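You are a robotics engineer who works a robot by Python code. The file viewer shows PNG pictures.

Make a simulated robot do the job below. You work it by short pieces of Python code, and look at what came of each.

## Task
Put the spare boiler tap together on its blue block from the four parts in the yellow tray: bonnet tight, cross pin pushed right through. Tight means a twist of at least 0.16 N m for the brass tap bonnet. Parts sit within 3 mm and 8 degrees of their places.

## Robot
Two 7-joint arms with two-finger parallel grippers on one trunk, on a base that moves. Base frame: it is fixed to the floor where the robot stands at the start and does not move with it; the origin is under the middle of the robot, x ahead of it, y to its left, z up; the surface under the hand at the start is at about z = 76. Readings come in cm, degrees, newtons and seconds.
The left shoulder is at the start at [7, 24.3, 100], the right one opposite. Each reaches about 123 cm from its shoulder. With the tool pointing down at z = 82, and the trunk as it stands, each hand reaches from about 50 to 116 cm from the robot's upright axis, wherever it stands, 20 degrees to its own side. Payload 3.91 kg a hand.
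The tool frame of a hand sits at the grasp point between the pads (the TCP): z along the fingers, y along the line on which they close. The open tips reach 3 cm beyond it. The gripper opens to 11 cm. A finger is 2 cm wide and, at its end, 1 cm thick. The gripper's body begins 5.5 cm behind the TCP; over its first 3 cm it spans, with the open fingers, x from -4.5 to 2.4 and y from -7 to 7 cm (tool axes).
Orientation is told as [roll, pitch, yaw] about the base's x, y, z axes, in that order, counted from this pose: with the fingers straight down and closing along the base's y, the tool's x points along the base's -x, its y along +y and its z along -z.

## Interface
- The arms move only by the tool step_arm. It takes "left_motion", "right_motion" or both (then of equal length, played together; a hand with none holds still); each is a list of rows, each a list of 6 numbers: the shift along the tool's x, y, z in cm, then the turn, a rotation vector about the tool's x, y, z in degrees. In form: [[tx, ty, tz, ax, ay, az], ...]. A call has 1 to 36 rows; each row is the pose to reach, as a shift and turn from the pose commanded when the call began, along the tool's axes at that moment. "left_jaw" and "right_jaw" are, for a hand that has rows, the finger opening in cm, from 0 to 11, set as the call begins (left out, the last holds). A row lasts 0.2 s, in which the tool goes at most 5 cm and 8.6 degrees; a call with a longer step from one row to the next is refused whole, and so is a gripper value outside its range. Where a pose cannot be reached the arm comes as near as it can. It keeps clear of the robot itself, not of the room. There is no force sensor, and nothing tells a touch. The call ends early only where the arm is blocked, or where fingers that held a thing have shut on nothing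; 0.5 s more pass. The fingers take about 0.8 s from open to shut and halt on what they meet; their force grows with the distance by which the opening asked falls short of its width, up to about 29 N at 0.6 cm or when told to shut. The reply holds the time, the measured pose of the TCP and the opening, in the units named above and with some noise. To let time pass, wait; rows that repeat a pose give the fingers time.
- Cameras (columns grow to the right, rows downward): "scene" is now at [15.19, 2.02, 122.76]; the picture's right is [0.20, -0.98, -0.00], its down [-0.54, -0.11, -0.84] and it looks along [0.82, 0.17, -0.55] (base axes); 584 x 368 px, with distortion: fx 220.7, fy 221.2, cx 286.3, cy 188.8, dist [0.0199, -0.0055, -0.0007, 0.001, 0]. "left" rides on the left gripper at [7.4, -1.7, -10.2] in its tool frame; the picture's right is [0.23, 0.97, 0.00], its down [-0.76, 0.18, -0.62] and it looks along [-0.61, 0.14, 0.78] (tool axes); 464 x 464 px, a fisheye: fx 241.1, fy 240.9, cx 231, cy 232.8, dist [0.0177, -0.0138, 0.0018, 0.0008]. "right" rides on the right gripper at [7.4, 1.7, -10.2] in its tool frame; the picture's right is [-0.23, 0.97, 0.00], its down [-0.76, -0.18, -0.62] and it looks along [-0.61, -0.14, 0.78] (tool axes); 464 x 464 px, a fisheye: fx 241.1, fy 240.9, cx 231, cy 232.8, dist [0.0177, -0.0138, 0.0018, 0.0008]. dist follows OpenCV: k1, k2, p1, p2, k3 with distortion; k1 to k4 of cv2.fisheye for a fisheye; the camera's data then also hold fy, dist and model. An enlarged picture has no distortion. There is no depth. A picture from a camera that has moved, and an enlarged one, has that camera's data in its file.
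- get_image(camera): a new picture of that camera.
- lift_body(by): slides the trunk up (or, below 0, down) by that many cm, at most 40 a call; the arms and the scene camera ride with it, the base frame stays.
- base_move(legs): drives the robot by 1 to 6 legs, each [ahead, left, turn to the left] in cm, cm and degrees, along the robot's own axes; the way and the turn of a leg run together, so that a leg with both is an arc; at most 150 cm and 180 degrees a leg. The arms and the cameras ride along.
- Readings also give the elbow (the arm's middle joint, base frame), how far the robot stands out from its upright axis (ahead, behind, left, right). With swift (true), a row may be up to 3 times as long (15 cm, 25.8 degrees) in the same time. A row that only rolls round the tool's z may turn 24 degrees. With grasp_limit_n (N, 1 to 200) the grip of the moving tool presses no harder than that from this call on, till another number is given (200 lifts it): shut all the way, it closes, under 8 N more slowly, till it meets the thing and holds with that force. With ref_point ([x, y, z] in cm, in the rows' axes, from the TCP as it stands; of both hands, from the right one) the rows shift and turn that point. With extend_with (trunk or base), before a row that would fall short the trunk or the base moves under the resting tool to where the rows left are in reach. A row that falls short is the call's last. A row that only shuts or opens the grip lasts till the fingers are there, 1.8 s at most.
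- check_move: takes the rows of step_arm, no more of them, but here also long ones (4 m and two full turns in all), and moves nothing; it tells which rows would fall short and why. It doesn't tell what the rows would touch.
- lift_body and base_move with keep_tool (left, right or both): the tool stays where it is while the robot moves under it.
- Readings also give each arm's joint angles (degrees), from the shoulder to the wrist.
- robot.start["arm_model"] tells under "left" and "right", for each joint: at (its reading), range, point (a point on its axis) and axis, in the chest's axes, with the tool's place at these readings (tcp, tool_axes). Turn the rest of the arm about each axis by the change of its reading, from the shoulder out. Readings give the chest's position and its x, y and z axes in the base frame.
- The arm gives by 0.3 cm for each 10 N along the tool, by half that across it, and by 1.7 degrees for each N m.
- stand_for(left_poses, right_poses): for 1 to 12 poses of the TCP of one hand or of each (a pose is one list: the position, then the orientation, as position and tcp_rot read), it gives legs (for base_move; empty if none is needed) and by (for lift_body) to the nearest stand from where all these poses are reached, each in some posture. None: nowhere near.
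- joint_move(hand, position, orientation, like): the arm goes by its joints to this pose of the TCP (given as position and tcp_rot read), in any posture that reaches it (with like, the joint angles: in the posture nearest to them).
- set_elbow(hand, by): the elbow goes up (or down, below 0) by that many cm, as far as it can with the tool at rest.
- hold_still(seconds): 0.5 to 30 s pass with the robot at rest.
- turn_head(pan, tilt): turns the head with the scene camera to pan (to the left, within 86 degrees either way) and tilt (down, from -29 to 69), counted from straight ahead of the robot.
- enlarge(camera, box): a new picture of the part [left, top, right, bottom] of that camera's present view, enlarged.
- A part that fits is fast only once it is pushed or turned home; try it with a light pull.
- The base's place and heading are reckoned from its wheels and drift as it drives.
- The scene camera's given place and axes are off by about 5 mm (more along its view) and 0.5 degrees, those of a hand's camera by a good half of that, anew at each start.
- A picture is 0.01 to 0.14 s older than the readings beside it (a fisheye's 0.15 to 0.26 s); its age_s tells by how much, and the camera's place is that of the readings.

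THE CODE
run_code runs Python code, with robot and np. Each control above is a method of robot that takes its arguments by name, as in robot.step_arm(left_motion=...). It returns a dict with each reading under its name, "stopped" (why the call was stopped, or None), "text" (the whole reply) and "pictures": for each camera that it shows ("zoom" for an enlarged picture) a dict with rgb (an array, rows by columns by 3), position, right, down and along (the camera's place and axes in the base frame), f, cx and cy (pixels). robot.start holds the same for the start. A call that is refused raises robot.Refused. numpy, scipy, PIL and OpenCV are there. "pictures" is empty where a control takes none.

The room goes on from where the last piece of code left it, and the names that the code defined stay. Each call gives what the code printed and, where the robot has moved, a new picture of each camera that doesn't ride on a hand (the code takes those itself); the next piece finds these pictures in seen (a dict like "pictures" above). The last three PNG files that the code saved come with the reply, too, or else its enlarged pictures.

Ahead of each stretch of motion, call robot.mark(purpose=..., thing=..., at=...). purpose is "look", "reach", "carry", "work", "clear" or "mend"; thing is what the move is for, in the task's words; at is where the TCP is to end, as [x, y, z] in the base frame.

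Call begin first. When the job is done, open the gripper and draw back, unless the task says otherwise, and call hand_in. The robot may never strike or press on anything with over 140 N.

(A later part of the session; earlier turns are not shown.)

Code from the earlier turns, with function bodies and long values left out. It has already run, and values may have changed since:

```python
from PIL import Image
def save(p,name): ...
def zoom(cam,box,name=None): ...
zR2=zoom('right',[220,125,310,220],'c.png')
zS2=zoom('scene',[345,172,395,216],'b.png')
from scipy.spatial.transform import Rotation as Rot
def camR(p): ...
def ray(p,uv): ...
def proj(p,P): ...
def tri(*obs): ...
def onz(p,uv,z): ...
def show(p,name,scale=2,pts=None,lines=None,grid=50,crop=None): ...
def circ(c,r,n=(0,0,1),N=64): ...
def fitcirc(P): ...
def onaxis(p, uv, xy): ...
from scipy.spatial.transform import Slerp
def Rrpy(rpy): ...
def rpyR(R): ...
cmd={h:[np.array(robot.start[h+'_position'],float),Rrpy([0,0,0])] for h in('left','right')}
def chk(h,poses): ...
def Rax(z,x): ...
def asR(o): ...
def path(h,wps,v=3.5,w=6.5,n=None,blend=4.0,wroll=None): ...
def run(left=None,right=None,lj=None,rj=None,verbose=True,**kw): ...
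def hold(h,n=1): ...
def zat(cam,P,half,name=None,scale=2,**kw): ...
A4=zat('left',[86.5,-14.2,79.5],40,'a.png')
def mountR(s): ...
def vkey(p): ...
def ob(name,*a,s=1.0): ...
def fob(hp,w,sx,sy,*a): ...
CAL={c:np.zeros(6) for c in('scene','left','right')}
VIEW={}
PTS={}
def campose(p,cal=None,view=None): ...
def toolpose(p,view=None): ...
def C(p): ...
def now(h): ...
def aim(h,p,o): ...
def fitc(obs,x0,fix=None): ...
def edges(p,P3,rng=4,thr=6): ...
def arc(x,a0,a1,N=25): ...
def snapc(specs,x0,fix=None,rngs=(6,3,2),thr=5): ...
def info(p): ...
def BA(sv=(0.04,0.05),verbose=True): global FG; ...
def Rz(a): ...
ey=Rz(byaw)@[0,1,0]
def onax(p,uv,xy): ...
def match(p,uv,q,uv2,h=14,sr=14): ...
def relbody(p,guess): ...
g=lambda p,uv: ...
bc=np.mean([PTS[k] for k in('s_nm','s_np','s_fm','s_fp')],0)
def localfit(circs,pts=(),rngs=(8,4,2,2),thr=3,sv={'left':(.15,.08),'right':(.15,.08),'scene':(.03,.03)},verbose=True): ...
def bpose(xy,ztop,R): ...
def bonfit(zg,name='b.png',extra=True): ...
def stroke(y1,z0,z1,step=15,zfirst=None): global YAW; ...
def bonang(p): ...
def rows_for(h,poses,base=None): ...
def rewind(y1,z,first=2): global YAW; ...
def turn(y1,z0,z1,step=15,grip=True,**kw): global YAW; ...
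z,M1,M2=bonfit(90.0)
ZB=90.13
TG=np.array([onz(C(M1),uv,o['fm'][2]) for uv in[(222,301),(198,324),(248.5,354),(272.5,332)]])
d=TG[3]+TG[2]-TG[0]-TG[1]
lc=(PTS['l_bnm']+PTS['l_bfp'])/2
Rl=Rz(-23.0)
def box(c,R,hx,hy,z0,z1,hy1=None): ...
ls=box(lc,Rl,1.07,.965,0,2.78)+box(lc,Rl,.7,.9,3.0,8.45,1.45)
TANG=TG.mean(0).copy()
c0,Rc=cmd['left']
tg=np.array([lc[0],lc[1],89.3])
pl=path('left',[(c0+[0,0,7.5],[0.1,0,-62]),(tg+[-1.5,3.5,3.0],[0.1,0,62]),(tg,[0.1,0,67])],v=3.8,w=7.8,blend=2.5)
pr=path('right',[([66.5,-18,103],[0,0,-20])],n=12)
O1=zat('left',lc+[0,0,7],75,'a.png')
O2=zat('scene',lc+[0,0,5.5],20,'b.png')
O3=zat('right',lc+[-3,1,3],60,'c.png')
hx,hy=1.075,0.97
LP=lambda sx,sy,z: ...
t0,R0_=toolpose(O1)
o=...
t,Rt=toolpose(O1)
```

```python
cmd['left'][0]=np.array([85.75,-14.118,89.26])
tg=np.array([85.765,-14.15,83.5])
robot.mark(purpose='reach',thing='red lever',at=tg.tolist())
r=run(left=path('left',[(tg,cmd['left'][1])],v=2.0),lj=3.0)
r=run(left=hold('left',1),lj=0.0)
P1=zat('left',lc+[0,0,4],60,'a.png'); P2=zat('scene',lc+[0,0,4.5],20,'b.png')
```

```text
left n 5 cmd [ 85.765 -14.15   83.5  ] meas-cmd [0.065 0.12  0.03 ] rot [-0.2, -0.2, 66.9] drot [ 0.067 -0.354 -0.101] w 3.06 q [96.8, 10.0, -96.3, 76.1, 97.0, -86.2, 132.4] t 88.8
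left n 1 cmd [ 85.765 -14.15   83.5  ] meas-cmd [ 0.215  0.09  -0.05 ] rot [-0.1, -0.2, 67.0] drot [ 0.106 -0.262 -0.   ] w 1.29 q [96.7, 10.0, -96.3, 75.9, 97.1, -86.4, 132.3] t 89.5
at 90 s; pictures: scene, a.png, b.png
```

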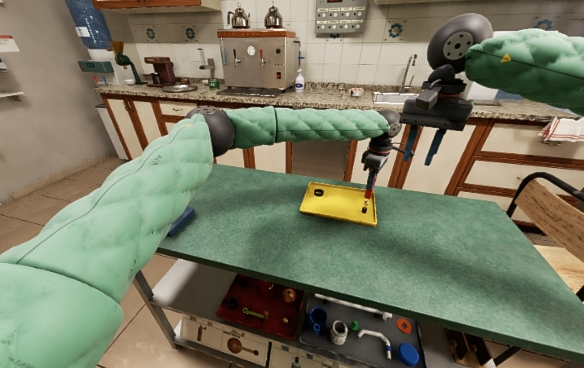

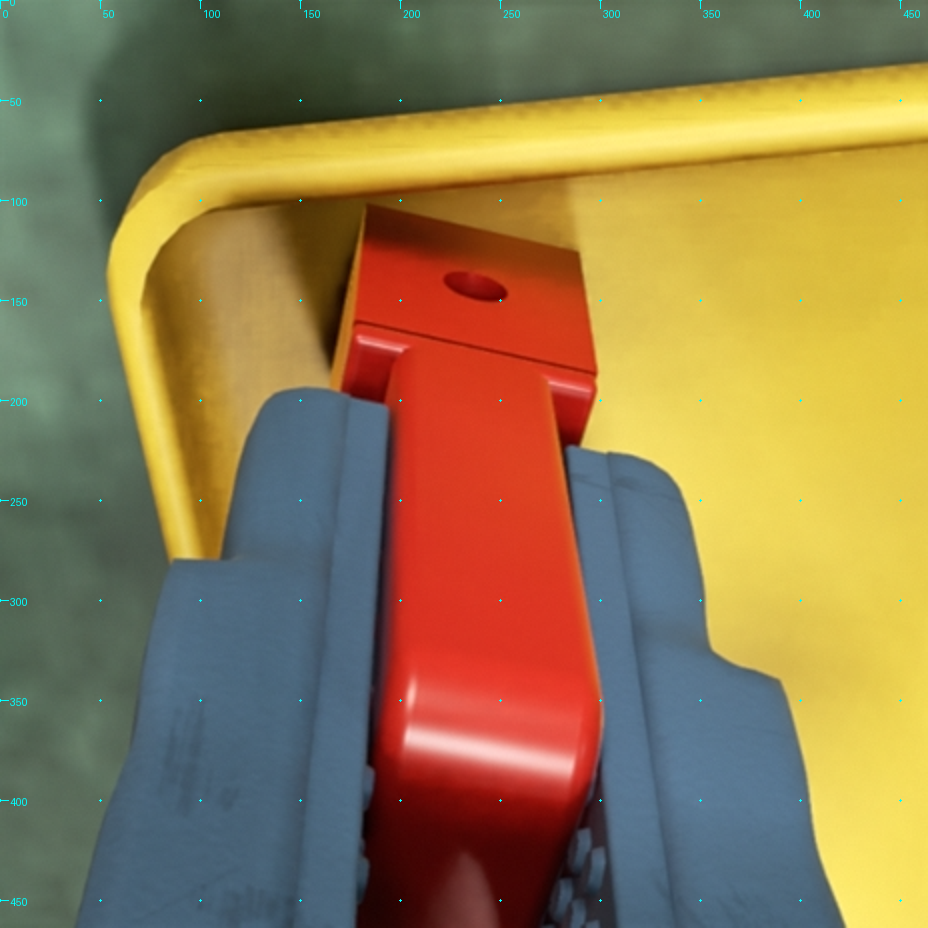

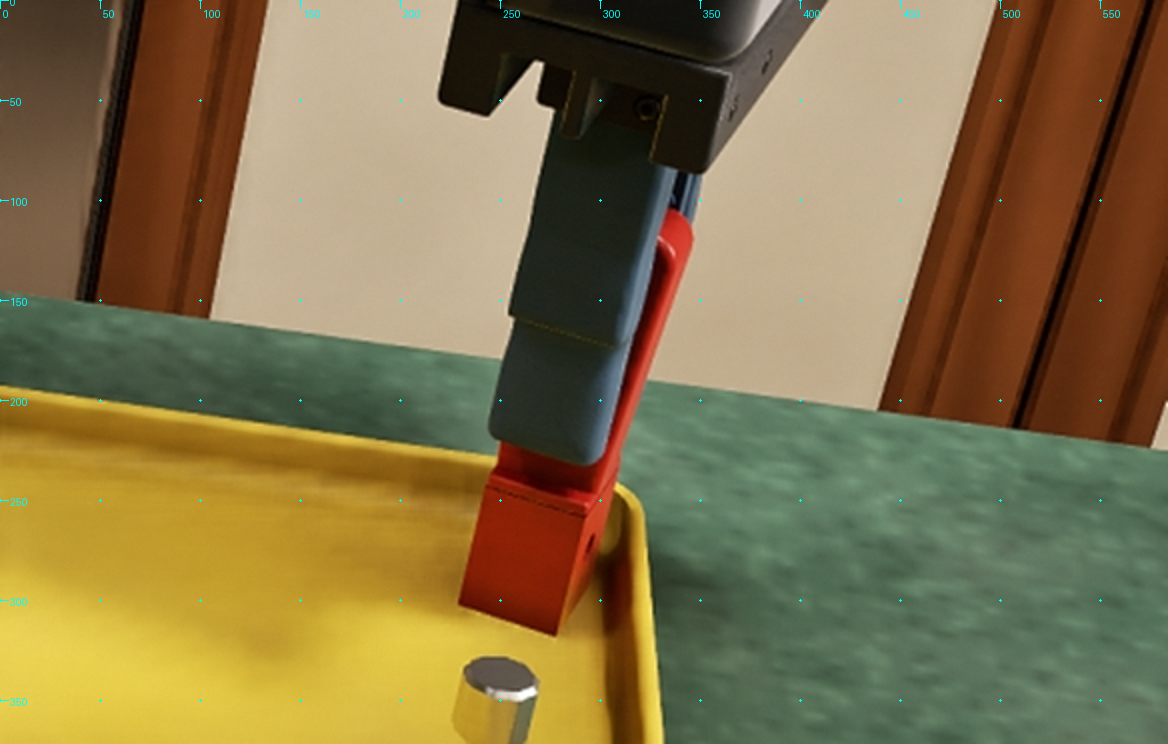

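```python
c0,Rc=cmd['left']; LEV_R0=Rc.copy()
Rh=Rz(18.7)@Rc; tg=np.array([TANG[0],TANG[1],101.8])
robot.mark(purpose='carry',thing='red lever to the stem (right hand reaches for the cross pin)',at=tg.tolist())
pl=path('left',[(c0+[0,0,7],Rc),(tg+[3,-7,0.6],Rz(17)@Rc),(tg,Rh)],v=3.6,blend=3.0)
pp=PTS['pin'].copy()
pr=hold('right',9)+path('right',[([pp[0]-0.3,pp[1]-.3,89],[0,0,-15]),([pp[0]+.15,pp[1]+.1,85.5],[0,0,-15])],n=len(pl)-9)
print(len(pl),len(pr)); ck=robot.check_move(left_motion=rows_for('left',pl),right_motion=rows_for('right',pr))['text']; print(ck); assert 'every row' in ck
r=run(left=pl,right=pr); robot.hold_still(seconds=0.5)
Q1=zat('left',TANG+[0,0,1],45,'a.png'); Q2=zat('scene',TANG+[0,0,0.5],19,'b.png'); print(toolpose(Q1)[0],rpyR(toolpose(Q1)[1]))
Q3=zat('right',pp,55,'c.png')
```

```text
24 24
every row is in reach
left n 24 cmd [ 59.645  49.917 101.8  ] meas-cmd [ 0.025 -0.047 -0.15 ] rot [-0.1, 0.1, 85.7] drot [-0.115 -0.192  0.   ] w 1.29 q [111.8, 79.4, -89.3, 116.3, 103.4, -107.5, 124.7] t 95.5
right n 24 cmd [ 76.759 -11.974  85.5  ] meas-cmd [-0.209 -0.186  0.06 ] rot [-0.1, -0.1, -15.0] drot [-0.122 -0.071 -0.   ] w 3.14 q [92.4, 39.6, -87.5, 104.2, -87.7, 93.2, -100.3] t 95.5
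[ 59.715  50.09  101.742] [-0.157  0.023 85.796]
at 96 s; pictures: scene, a.png, b.png, c.png
```

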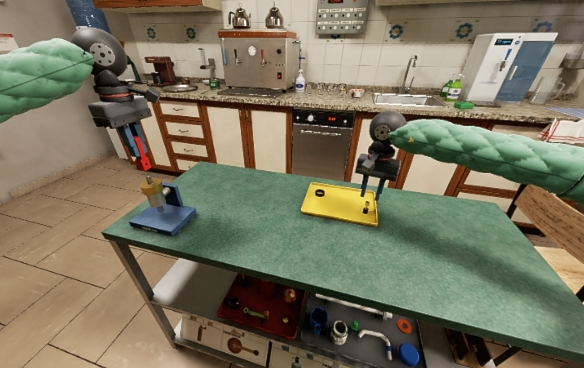

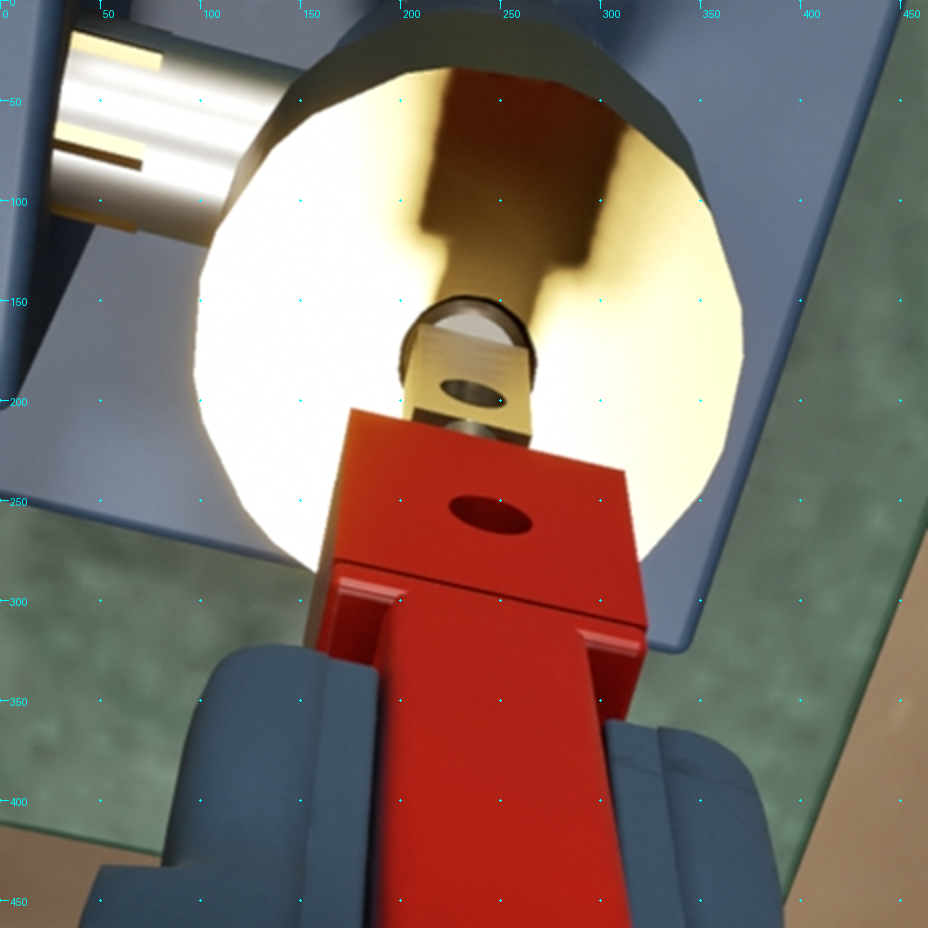

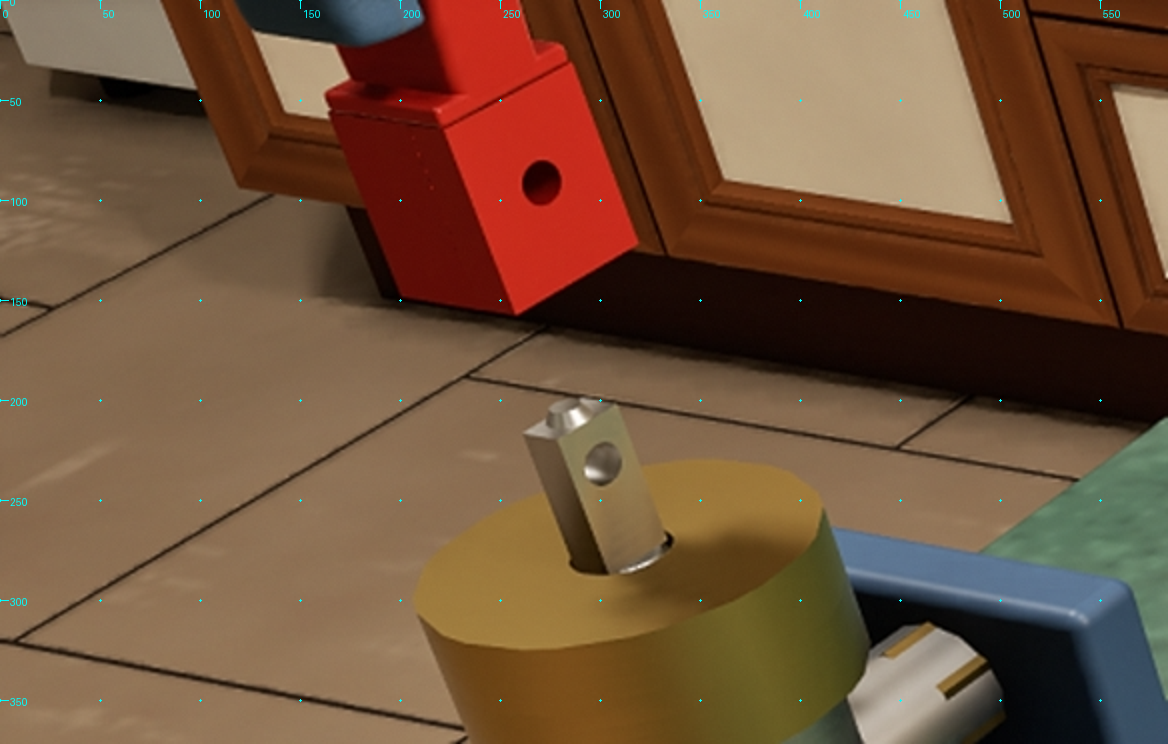

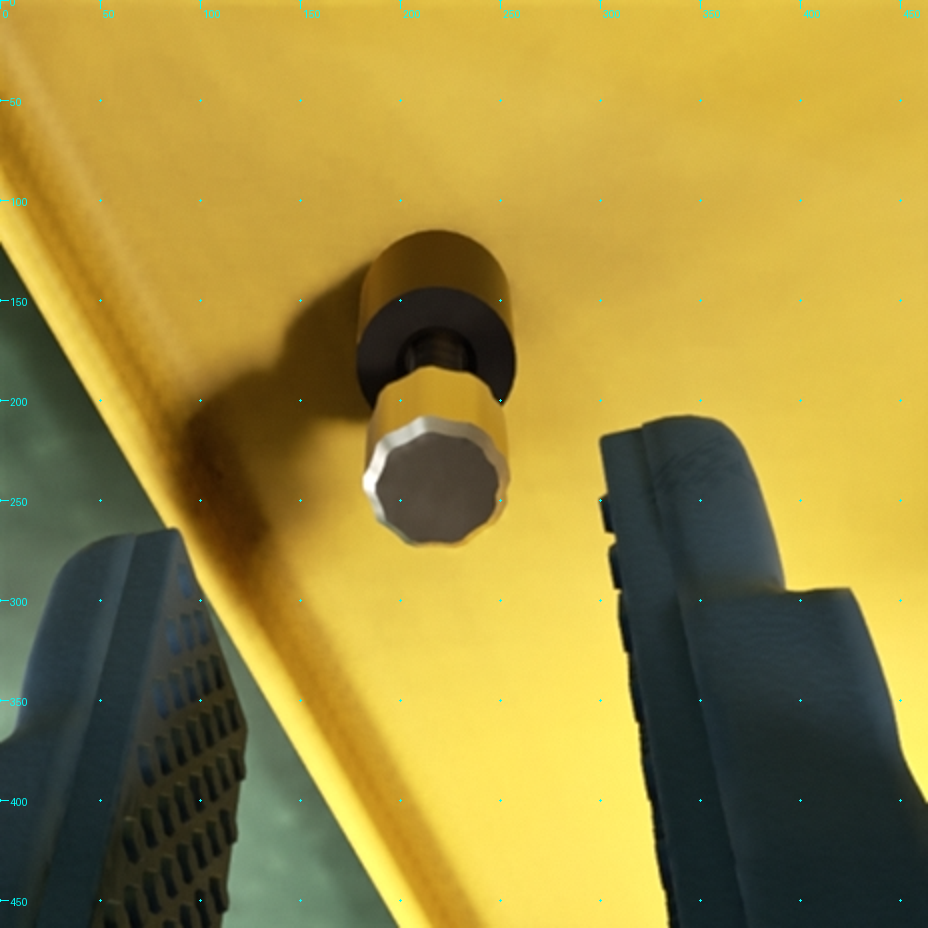

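```python
g0=TANG
o=localfit({'top':([bc[0],bc[1],ZB,2.632],[.005,.005,.005,.01],[(Q1,140,400),(Q2,0,360)])},
 pts=[('Tnm',g0,2,[(Q1,(265.5,217.5)),(Q2,(277.5,219))]),('Tfm',g0,2,[(Q1,(207.5,203.5)),(Q2,(308,201.5))]),
 ('Thole',g0,2,[(Q1,(236.5,196.5)),(Q2,(301,231.5))]),
 ('Lbnm',g0,3,[(Q1,(312,235.5)),(Q2,(257.5,157.5))]),('Lbfm',g0,3,[(Q1,(175.5,203.5)),(Q2,(319,122))]),
 ('Ltnm',g0,5,[(Q1,(323.5,314)),(Q2,(221,63))]),('Ltfm',g0,5,[(Q1,(167,279.5)),(Q2,(284,30))]),
 ('Lhole',g0,5,[(Q1,(245,257.3)),(Q2,(270.5,91))]),
 ('cen',[bc[0],bc[1],ZB],.03,[(Q1,(234,180.5))])],rngs=(5,3,2))
Tc=(o['Tnm']+o['Tfm'])/2; d=o['Tfm']-o['Tnm']; ty=np.degrees(np.arctan2(d[1],d[0]))
Lc=(o['Lbnm']+o['Lbfm'])/2; d=o['Lbfm']-o['Lbnm']+o['Ltfm']-o['Ltnm']; ly=np.degrees(np.arctan2(d[1],d[0]))
Lt=(o['Ltnm']+o['Ltfm'])/2
print('tang centre',Tc+0.305*ey,ty,'lever centre',Lc+0.97*ey,ly,'lean',Lt-Lc,'w',np.linalg.norm(d)/2)
print('far corner',onz(C(Q2),(199.5,148),Lc[2])-o['Lbnm'],onz(C(Q2),(261.5,217),Tc[2])-o['Tnm'])
t,Rt=toolpose(Q1); print(t,rpyR(Rt),(Lc+0.97*ey-t)@Rt)
Q4=zat('scene',pp+[0,0,0.5],19,'a.png',scale=3,crop=(150,40,430,340),grid=20)
```

```text
n 194 rms 0.76 max 2.5
  view left [-0.005 -0.194  0.089  0.197  0.116  0.012]
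  view scene [ 0.008  0.009  0.02  -0.02  -0.046 -0.002]
   top [59.622 49.889 90.13   2.632]
   Tnm [59.086 49.663 92.334]
   Tfm [60.139 49.568 92.33 ]
   Thole [59.612 49.615 91.632]
   Lbnm [58.534 48.976 94.67 ]
   Lbfm [60.709 48.807 94.673]
   Ltnm [58.541 48.97  97.52 ]
   Ltfm [60.708 48.819 97.507]
   Lhole [59.627 48.888 96.167]
   cen [59.619 49.847 90.12 ]
tang centre [59.634 49.92  92.332] -5.152942907385309 lever centre [59.688 49.859 94.672] -4.210851577677738 lean [0.003 0.003 2.842] w 2.176218232915255
far corner [0.149 1.935 0.002] [ 0.007  0.545 -0.002]
[ 59.687  49.931 101.859] [-0.027 -0.164 85.808] [ 0.092 -0.003  7.187]
at 96 s; pictures: a.png
```

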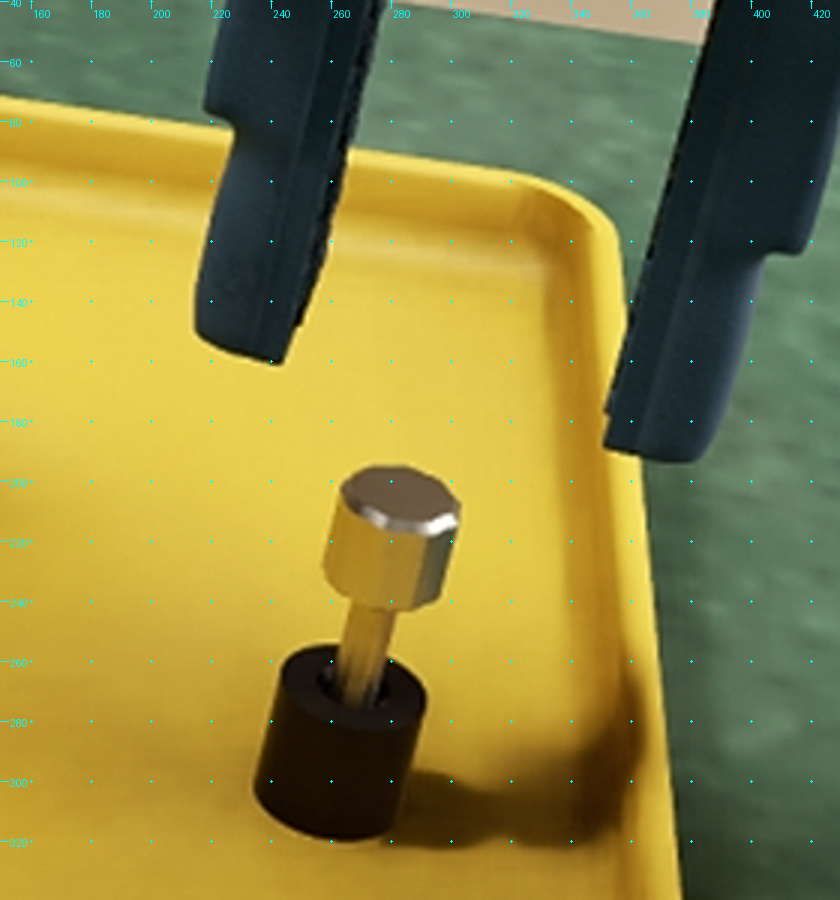

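```python
QO=dict(o); VQ={k:v.copy() for k,v in VIEW.items()}; CALq={k:v.copy() for k,v in CAL.items()}; PTSq={k:v.copy() for k,v in PTS.items()}
ob('pin',(Q3,(218,243.5)),(Q4,(283,204)),(O3,(177.5,156.5)))
ob('l_bnm',(O1,(263.5,148.5)),(O2,(274.5,340.5)),(O3,(169,267))); ob('l_bnp',(O2,(224,324)),(O3,(204,261.5))); ob('l_holem',(O1,(232.5,154)),(O2,(291.5,294)),(O3,(174.5,298)))
fob(O1,6.65,1,-1,(O1,(78,242)),(O2,(368,64))); fob(O1,6.65,1,1,(O1,(385.5,308.5))); fob(O1,6.65,-1,1,(O1,(355,377)))
fob(Q3,3.14,1,-1,(Q3,(89.5,264.5)),(Q4,(350.5,188.5))); fob(Q3,3.14,1,1,(Q3,(300,218)),(Q4,(243,161))); fob(Q3,3.14,-1,-1,(Q3,(123,363)))
s=BA(sv=(0.1,0.08))
pp=PTS['pin']; t,Rt=toolpose(Q3); print(pp,t,rpyR(Rt),pp-t,(pp-t)@Rt,'cmd-real',cmd['right'][0]-t)
print('bc now',np.mean([PTS[k] for k in('s_nm','s_np','s_fm','s_fp')],0),bc)
xh=snapc([(Q3,110,230),(Q4,0,360)],[*pp[:2],pp[2]-2.72,.8],rngs=(4,2,2),thr=2)
xu=snapc([(Q3,120,220),(Q4,80,260)],[*pp[:2],pp[2]-1.2,.64],rngs=(4,2,2),thr=2)
xo=snapc([(Q3,0,360),(Q4,0,360)],[*pp[:2],pp[2]-.1,.64],rngs=(2,2),thr=2)
ls=[arc(x,0,360,60) for x in(xh,xu,xo)]
show(C(Q3),'a.png',lines=ls,scale=4,crop=(130,90,330,290)); show(C(Q4),'b.png',lines=ls,scale=5,crop=(200,170,360,330))
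```

```text
cost 25.5 FG [0.963 0.09  2.998] ('scene', array([ 0.205, -0.033,  0.118,  0.268,  0.062, -0.153])) ('left', array([-0.007, -0.029,  0.489,  0.02 , -0.091, -0.123])) ('right', array([ 0.087,  0.208,  0.057,  0.364, -0.112,  0.022]))
[ 76.643 -12.112  80.704] [ 76.5   -12.254  85.62 ] [ -0.166  -0.195 -15.072] [ 0.143  0.142 -4.915] [-0.085  0.188  4.915] cmd-real [ 0.259  0.28  -0.12 ]
bc now [59.596 49.884 88.907] [59.622 49.888 88.903]
  n 45 rms 0.0064 x [ 76.652 -12.12   77.98    0.797]
  n 49 rms 0.0146 x [ 76.652 -12.123  79.552   0.64 ]
  n 45 rms 0.0159 x [ 76.647 -12.121  80.611   0.638]
at 96 s; pictures: a.png, b.png
```

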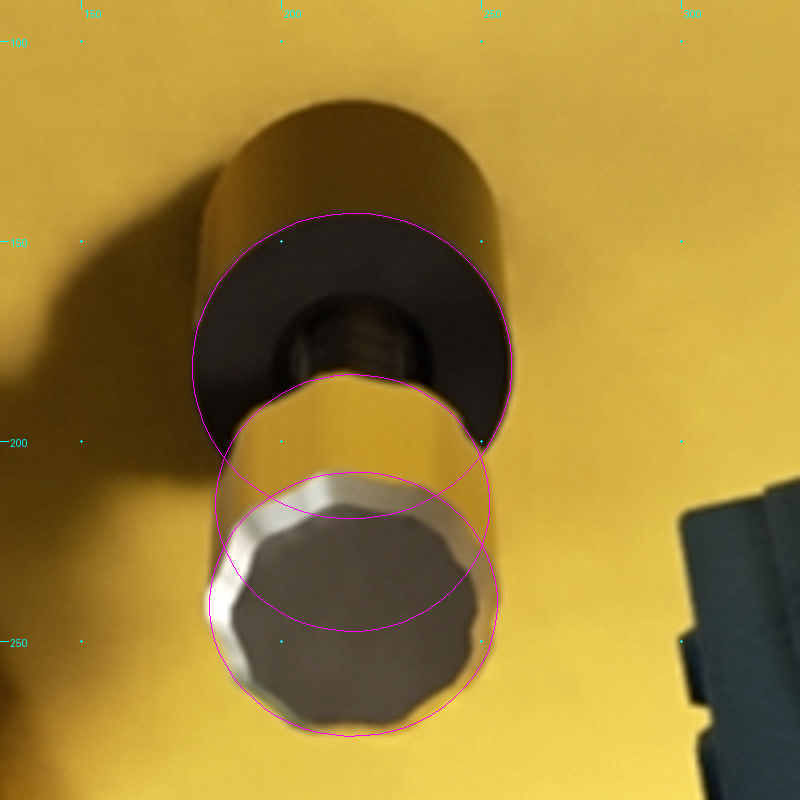

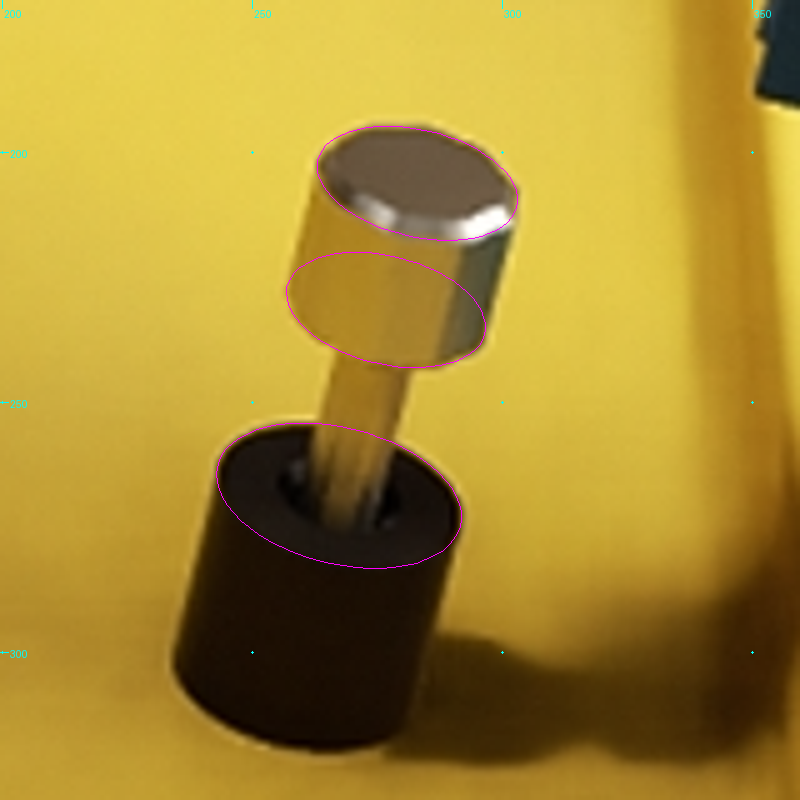

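```python
cmd['right']=[t.copy(),Rrpy([-0.13,-0.15,-15.04])]
c0,Rc=cmd['left']; Rn=Rz(-0.4)@Rc; dxy=np.array([-0.054,0.061,0]); LEV0=c0+dxy
robot.mark(purpose='carry',thing='red lever onto the stem (right hand reaches for the cross pin)',at=(LEV0-[0,0,4.55]).tolist())
pl=path('left',[(LEV0-[0,0,1.0],Rn),(LEV0-[0,0,2.85],Rn)],v=0.9,blend=.3)
pr=path('right',[([76.65,-12.12,82.66],[0,0,-15])],n=len(pl))
r=run(left=pl,right=pr,rj=2.4); robot.hold_still(seconds=0.5)
S1=zat('left',TANG+[0,0,0.5],45,'a.png'); S2=zat('scene',TANG+[0,0,0.5],19,'b.png')
S3=zat('right',pp-[0,0,.6],45); S4=zat('scene',pp+[0,0,-.5],19)
show(S3,'c1.png',scale=2); show(S4,'c2.png',scale=4,crop=(190,70,390,302),grid=20)
def side(a,b,out):
    A,B=Image.open(a),Image.open(b); im=Image.new('RGB',(A.width+B.width,max(A.height,B.height))); im.paste(A,(0,0)); im.paste(B,(A.width,0))
    import os; os.remove(a); os.remove(b); im.save(out)
side('c1.png','c2.png','c.png')
```

```text
left n 6 cmd [59.591 49.978 98.95 ] meas-cmd [-0.161  0.012 -0.33 ] rot [-0.1, 0.0, 85.3] drot [-0.016 -0.199 -0.   ] w 1.29 q [111.1, 80.4, -91.6, 117.6, 101.8, -104.8, 123.9] t 97.4
right n 6 cmd [ 76.65 -12.12  82.66] meas-cmd [0.02 0.14 0.11] rot [0.2, 0.2, -15.0] drot [ 0.245  0.141 -0.   ] w 2.36 q [91.6, 39.5, -89.6, 104.0, -88.6, 90.7, -100.5] t 97.4
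at 98 s; pictures: scene, a.png, b.png, c.png
```

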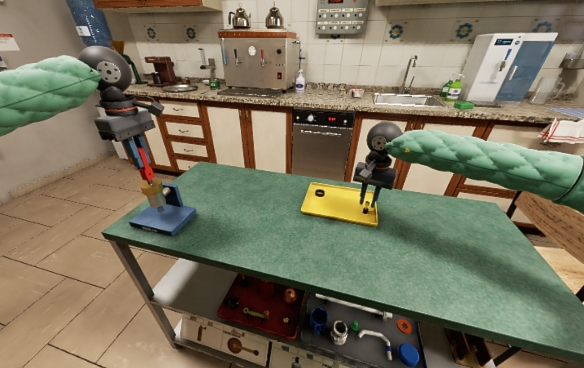

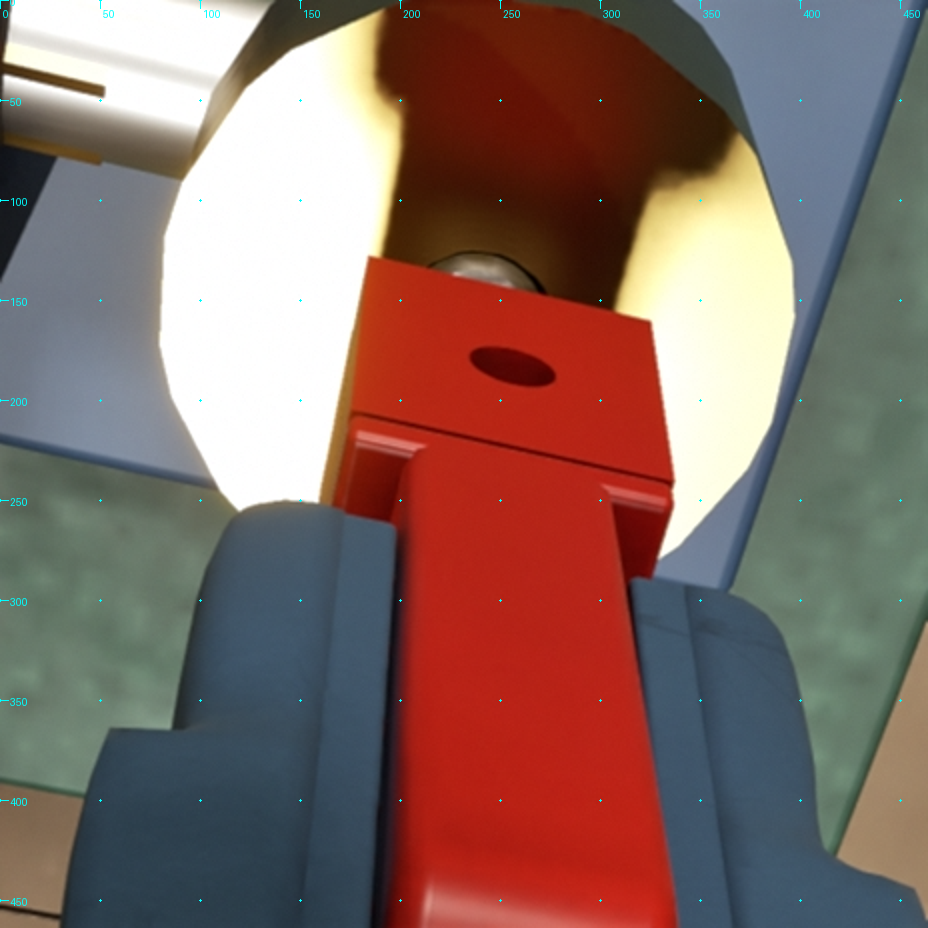

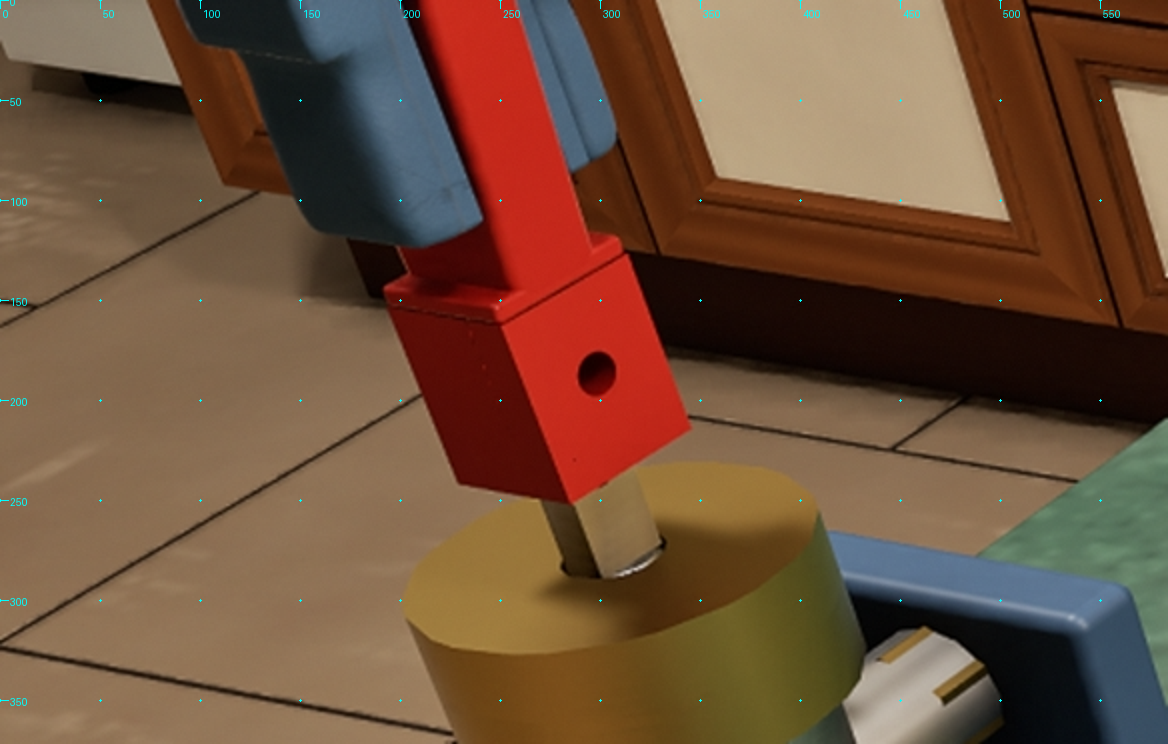

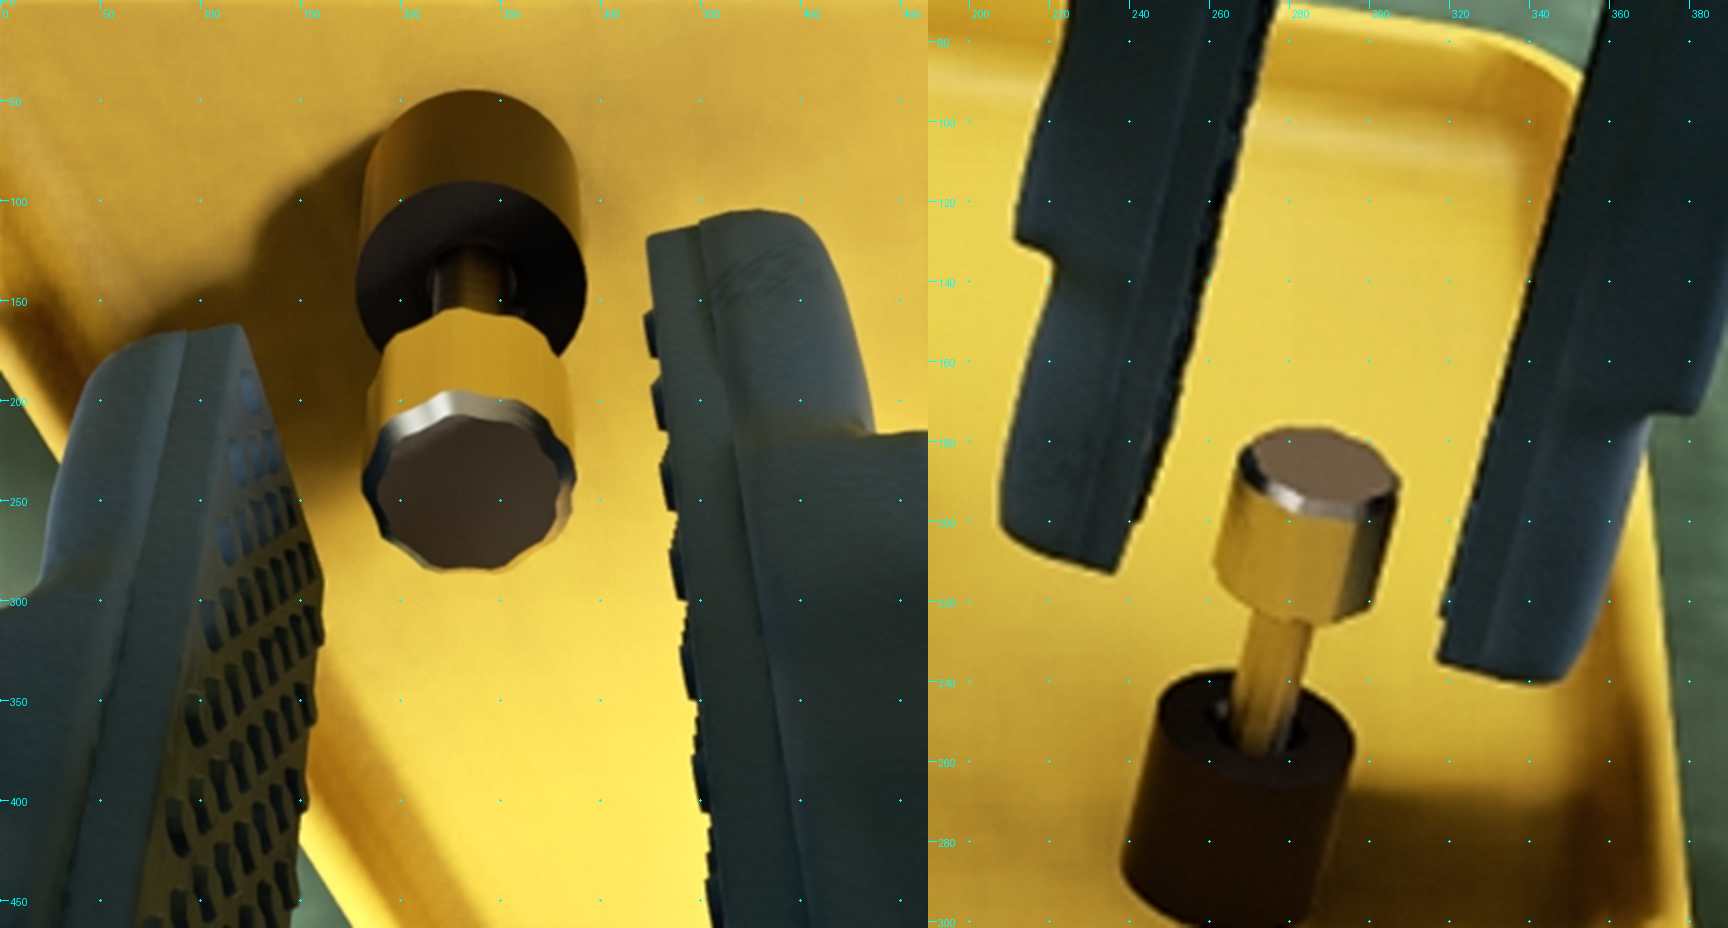

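```python
o=localfit({'top':([bc[0],bc[1],ZB,2.632],[.005,.005,.005,.01],[(S1,140,400),(S2,150,400)])},
 pts=[('Lbnm',g0,3,[(S1,(325,160.5)),(S2,(285,252))]),('Lbfm',g0,3,[(S1,(184,127.5)),(S2,(345.5,214))]),
 ('Lhole',g0,5,[(S1,(256.5,183)),(S2,(298.3,187))]),
 ('cen',[bc[0],bc[1],ZB],.05,[(S1,(238.5,162))])],rngs=(5,3,2))
print('lever centre',(o['Lbnm']+o['Lbfm'])/2+0.97*ey)
t0,R0_=toolpose(S3)
o=localfit({'hold':(xh,[.005,.005,.005,.01],[(S3,110,230),(S4,0,360)])},pts=[('pin',pp,.01,[(S3,(234,246.5)),(S4,(287,186))]),
  ('fm',t0+R0_@[.96,-1.27,3],1,[(S3,(120.5,162.5)),(S4,(316.5,235))]),('fp',t0+R0_@[.96,1.27,3],1,[(S3,(323,118)),(S4,(236.5,213))])],rngs=(4,2),thr=2)
t,Rt=toolpose(S3); print(t,rpyR(Rt),(pp-t)@Rt,(o['fm']-t)@Rt,(o['fp']-t)@Rt)
```

```text
n 136 rms 0.65 max 2.0
  view left [-0.019 -0.002  0.124  0.025  0.014  0.003]
  view scene [ 0.018 -0.004  0.018  0.007 -0.023 -0.019]
   top [59.622 49.888 90.13   2.628]
   Lbnm [58.407 48.98  91.777]
   Lbfm [60.578 48.788 91.792]
   Lhole [59.485 48.889 93.254]
   cen [59.611 49.834 90.113]
lever centre [59.559 49.852 91.784]
n 123 rms 0.51 max 2.8
  view right [ 0.033 -0.09   0.035 -0.017 -0.     0.004]
  view scene [-0.008 -0.012 -0.007 -0.01   0.013 -0.016]
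   hold [ 76.653 -12.119  77.98    0.796]
   pin [ 76.642 -12.115  80.704]
   fm [ 75.446 -13.06   79.729]
   fp [ 76.074 -10.609  79.781]
[ 76.717 -12.115  82.682] [  0.208   0.127 -15.092] [ 0.068 -0.024  1.978] [ 0.975 -1.254  2.95 ] [1.007 1.276 2.908]
at 98 s; pictures: none, as the robot has not moved
```

```python
c0,Rc=cmd['left']
robot.mark(purpose='carry',thing='red lever, seated on the stem (right hand grips the cross pin)',at=(c0+[.06,.05,-1.72]).tolist())
pl=[(c0+[.03,.025,-.3],Rc),(c0+[.06,.05,-.9],Rc),(c0+[.06,.05,-1.45],Rc),(c0+[.06,.05,-1.72],Rc)]
pr=[(cmd['right'][0]+[-0.06,0,-0.06],cmd['right'][1])]*4
r=run(left=pl,right=pr,rj=0.0); robot.hold_still(seconds=0.5)
T1=zat('left',TANG+[0,0,-0.5],50,'a.png'); T2=zat('scene',TANG+[0,0,-0.5],19,'b.png')
T3=zat('right',pp-[0,0,.6],45); T4=zat('scene',pp+[0,0,-.5],19)
show(T3,'c1.png',scale=2); show(T4,'c2.png',scale=4,crop=(190,70,390,302),grid=20); side('c1.png','c2.png','c.png')
```

```text
left n 4 cmd [59.651 50.028 97.23 ] meas-cmd [-0.081 -0.118 -0.13 ] rot [-0.2, 0.0, 85.3] drot [-0.025 -0.299 -0.   ] w 1.29 q [109.7, 80.9, -92.0, 118.1, 100.7, -103.4, 123.7] t 99.0
right n 4 cmd [ 76.59 -12.12  82.6 ] meas-cmd [0.1  0.03 0.01] rot [0.1, 0.2, -15.0] drot [ 0.148  0.167 -0.   ] w 1.16 q [91.6, 39.5, -89.6, 104.0, -88.6, 90.7, -100.5] t 99.0
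at 100 s; pictures: scene, a.png, b.png, c.png
```

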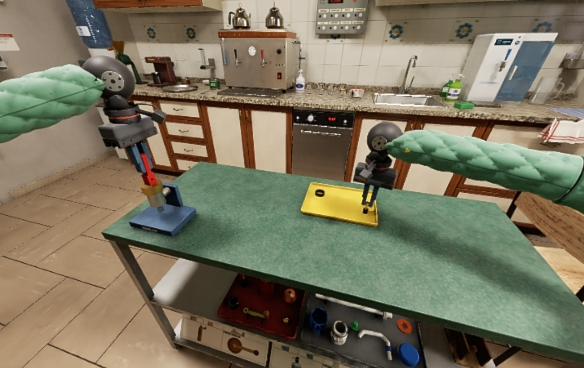

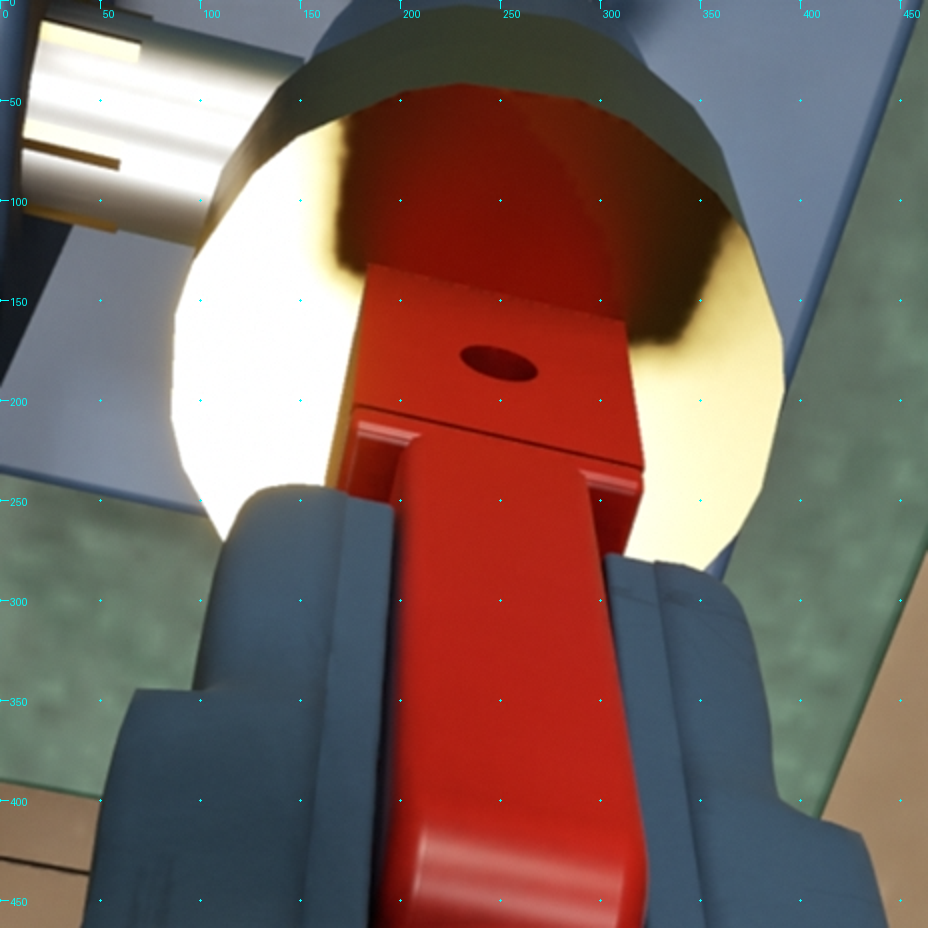

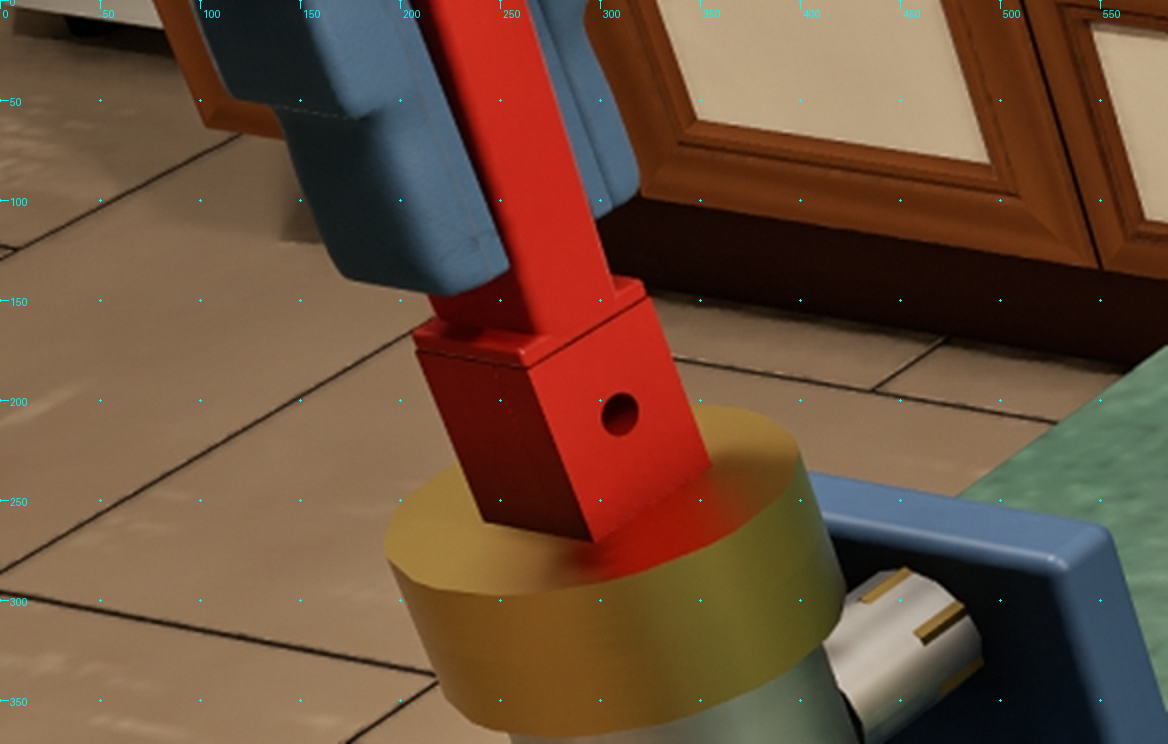

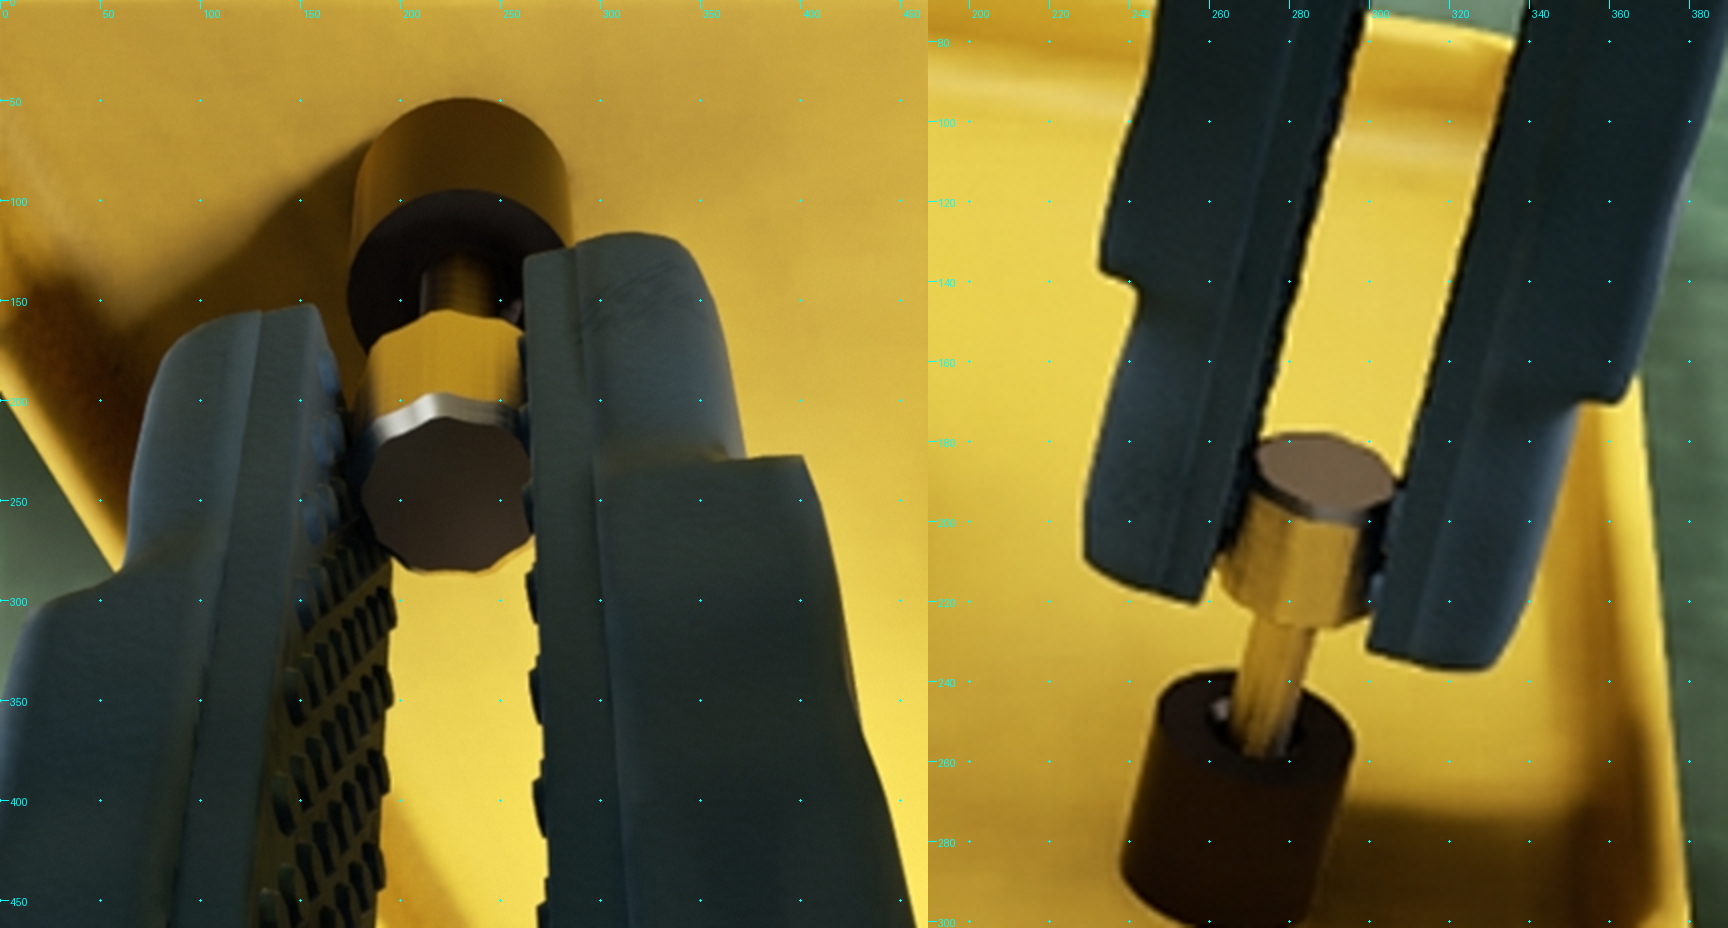

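```python
o=localfit({'top':([bc[0],bc[1],ZB,2.63],[.005,.005,.005,.01],[(T1,140,400),(T2,140,400)])},
 pts=[('Lbnm',g0,3,[(T1,(312,161)),(T2,(296.5,271))]),('Lbfm',g0,3,[(T1,(184.5,131)),(T2,(356,233))]),
 ('Ltnm',g0,3,[(T1,(321.5,234)),(T2,(263.5,183.5))]),('Ltfm',g0,3,[(T1,(176.5,203)),(T2,(325,147.5))]),
 ('Lhole',g0,5,[(T1,(249.5,181.3)),(T2,(309.7,207))])],rngs=(8,5,3,2))
d=o['Lbfm']-o['Lbnm']+o['Ltfm']-o['Ltnm']; print('yaw',np.degrees(np.arctan2(d[1],d[0])))
HOLE=o['Lhole'].copy(); ax=Rz(-4.6)@[0,1,0]; Rp=Rax(ax,[0,0,1])
c0,Rc=cmd['right']; pre=HOLE-8.1*ax
sl=Slerp([0,1],Rot.from_matrix([Rc,Rp]))
pr=path('right',[(c0+[0,0,5],Rc),(pre-7*ax,sl(0.97).as_matrix()),(pre,Rp)],v=3.4,w=7.5,blend=2.2)
print(len(pr),robot.check_move(right_motion=rows_for('right',pr+[(HOLE-3*ax,Rp)]))['text'])
```

```text
n 144 rms 0.67 max 2.3
  view left [ 0.063 -0.102  0.023  0.013  0.006 -0.008]
  view scene [ 0.013 -0.007  0.008  0.007 -0.029 -0.016]
   top [59.622 49.888 90.13   2.624]
   Lbnm [58.493 48.988 90.138]
   Lbfm [60.673 48.801 90.126]
   Ltnm [58.518 48.995 92.959]
   Ltfm [60.676 48.835 92.944]
   Lhole [59.586 48.901 91.61 ]
yaw -4.575290068177429
21 every row is in reach
at 100 s; pictures: scene
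```

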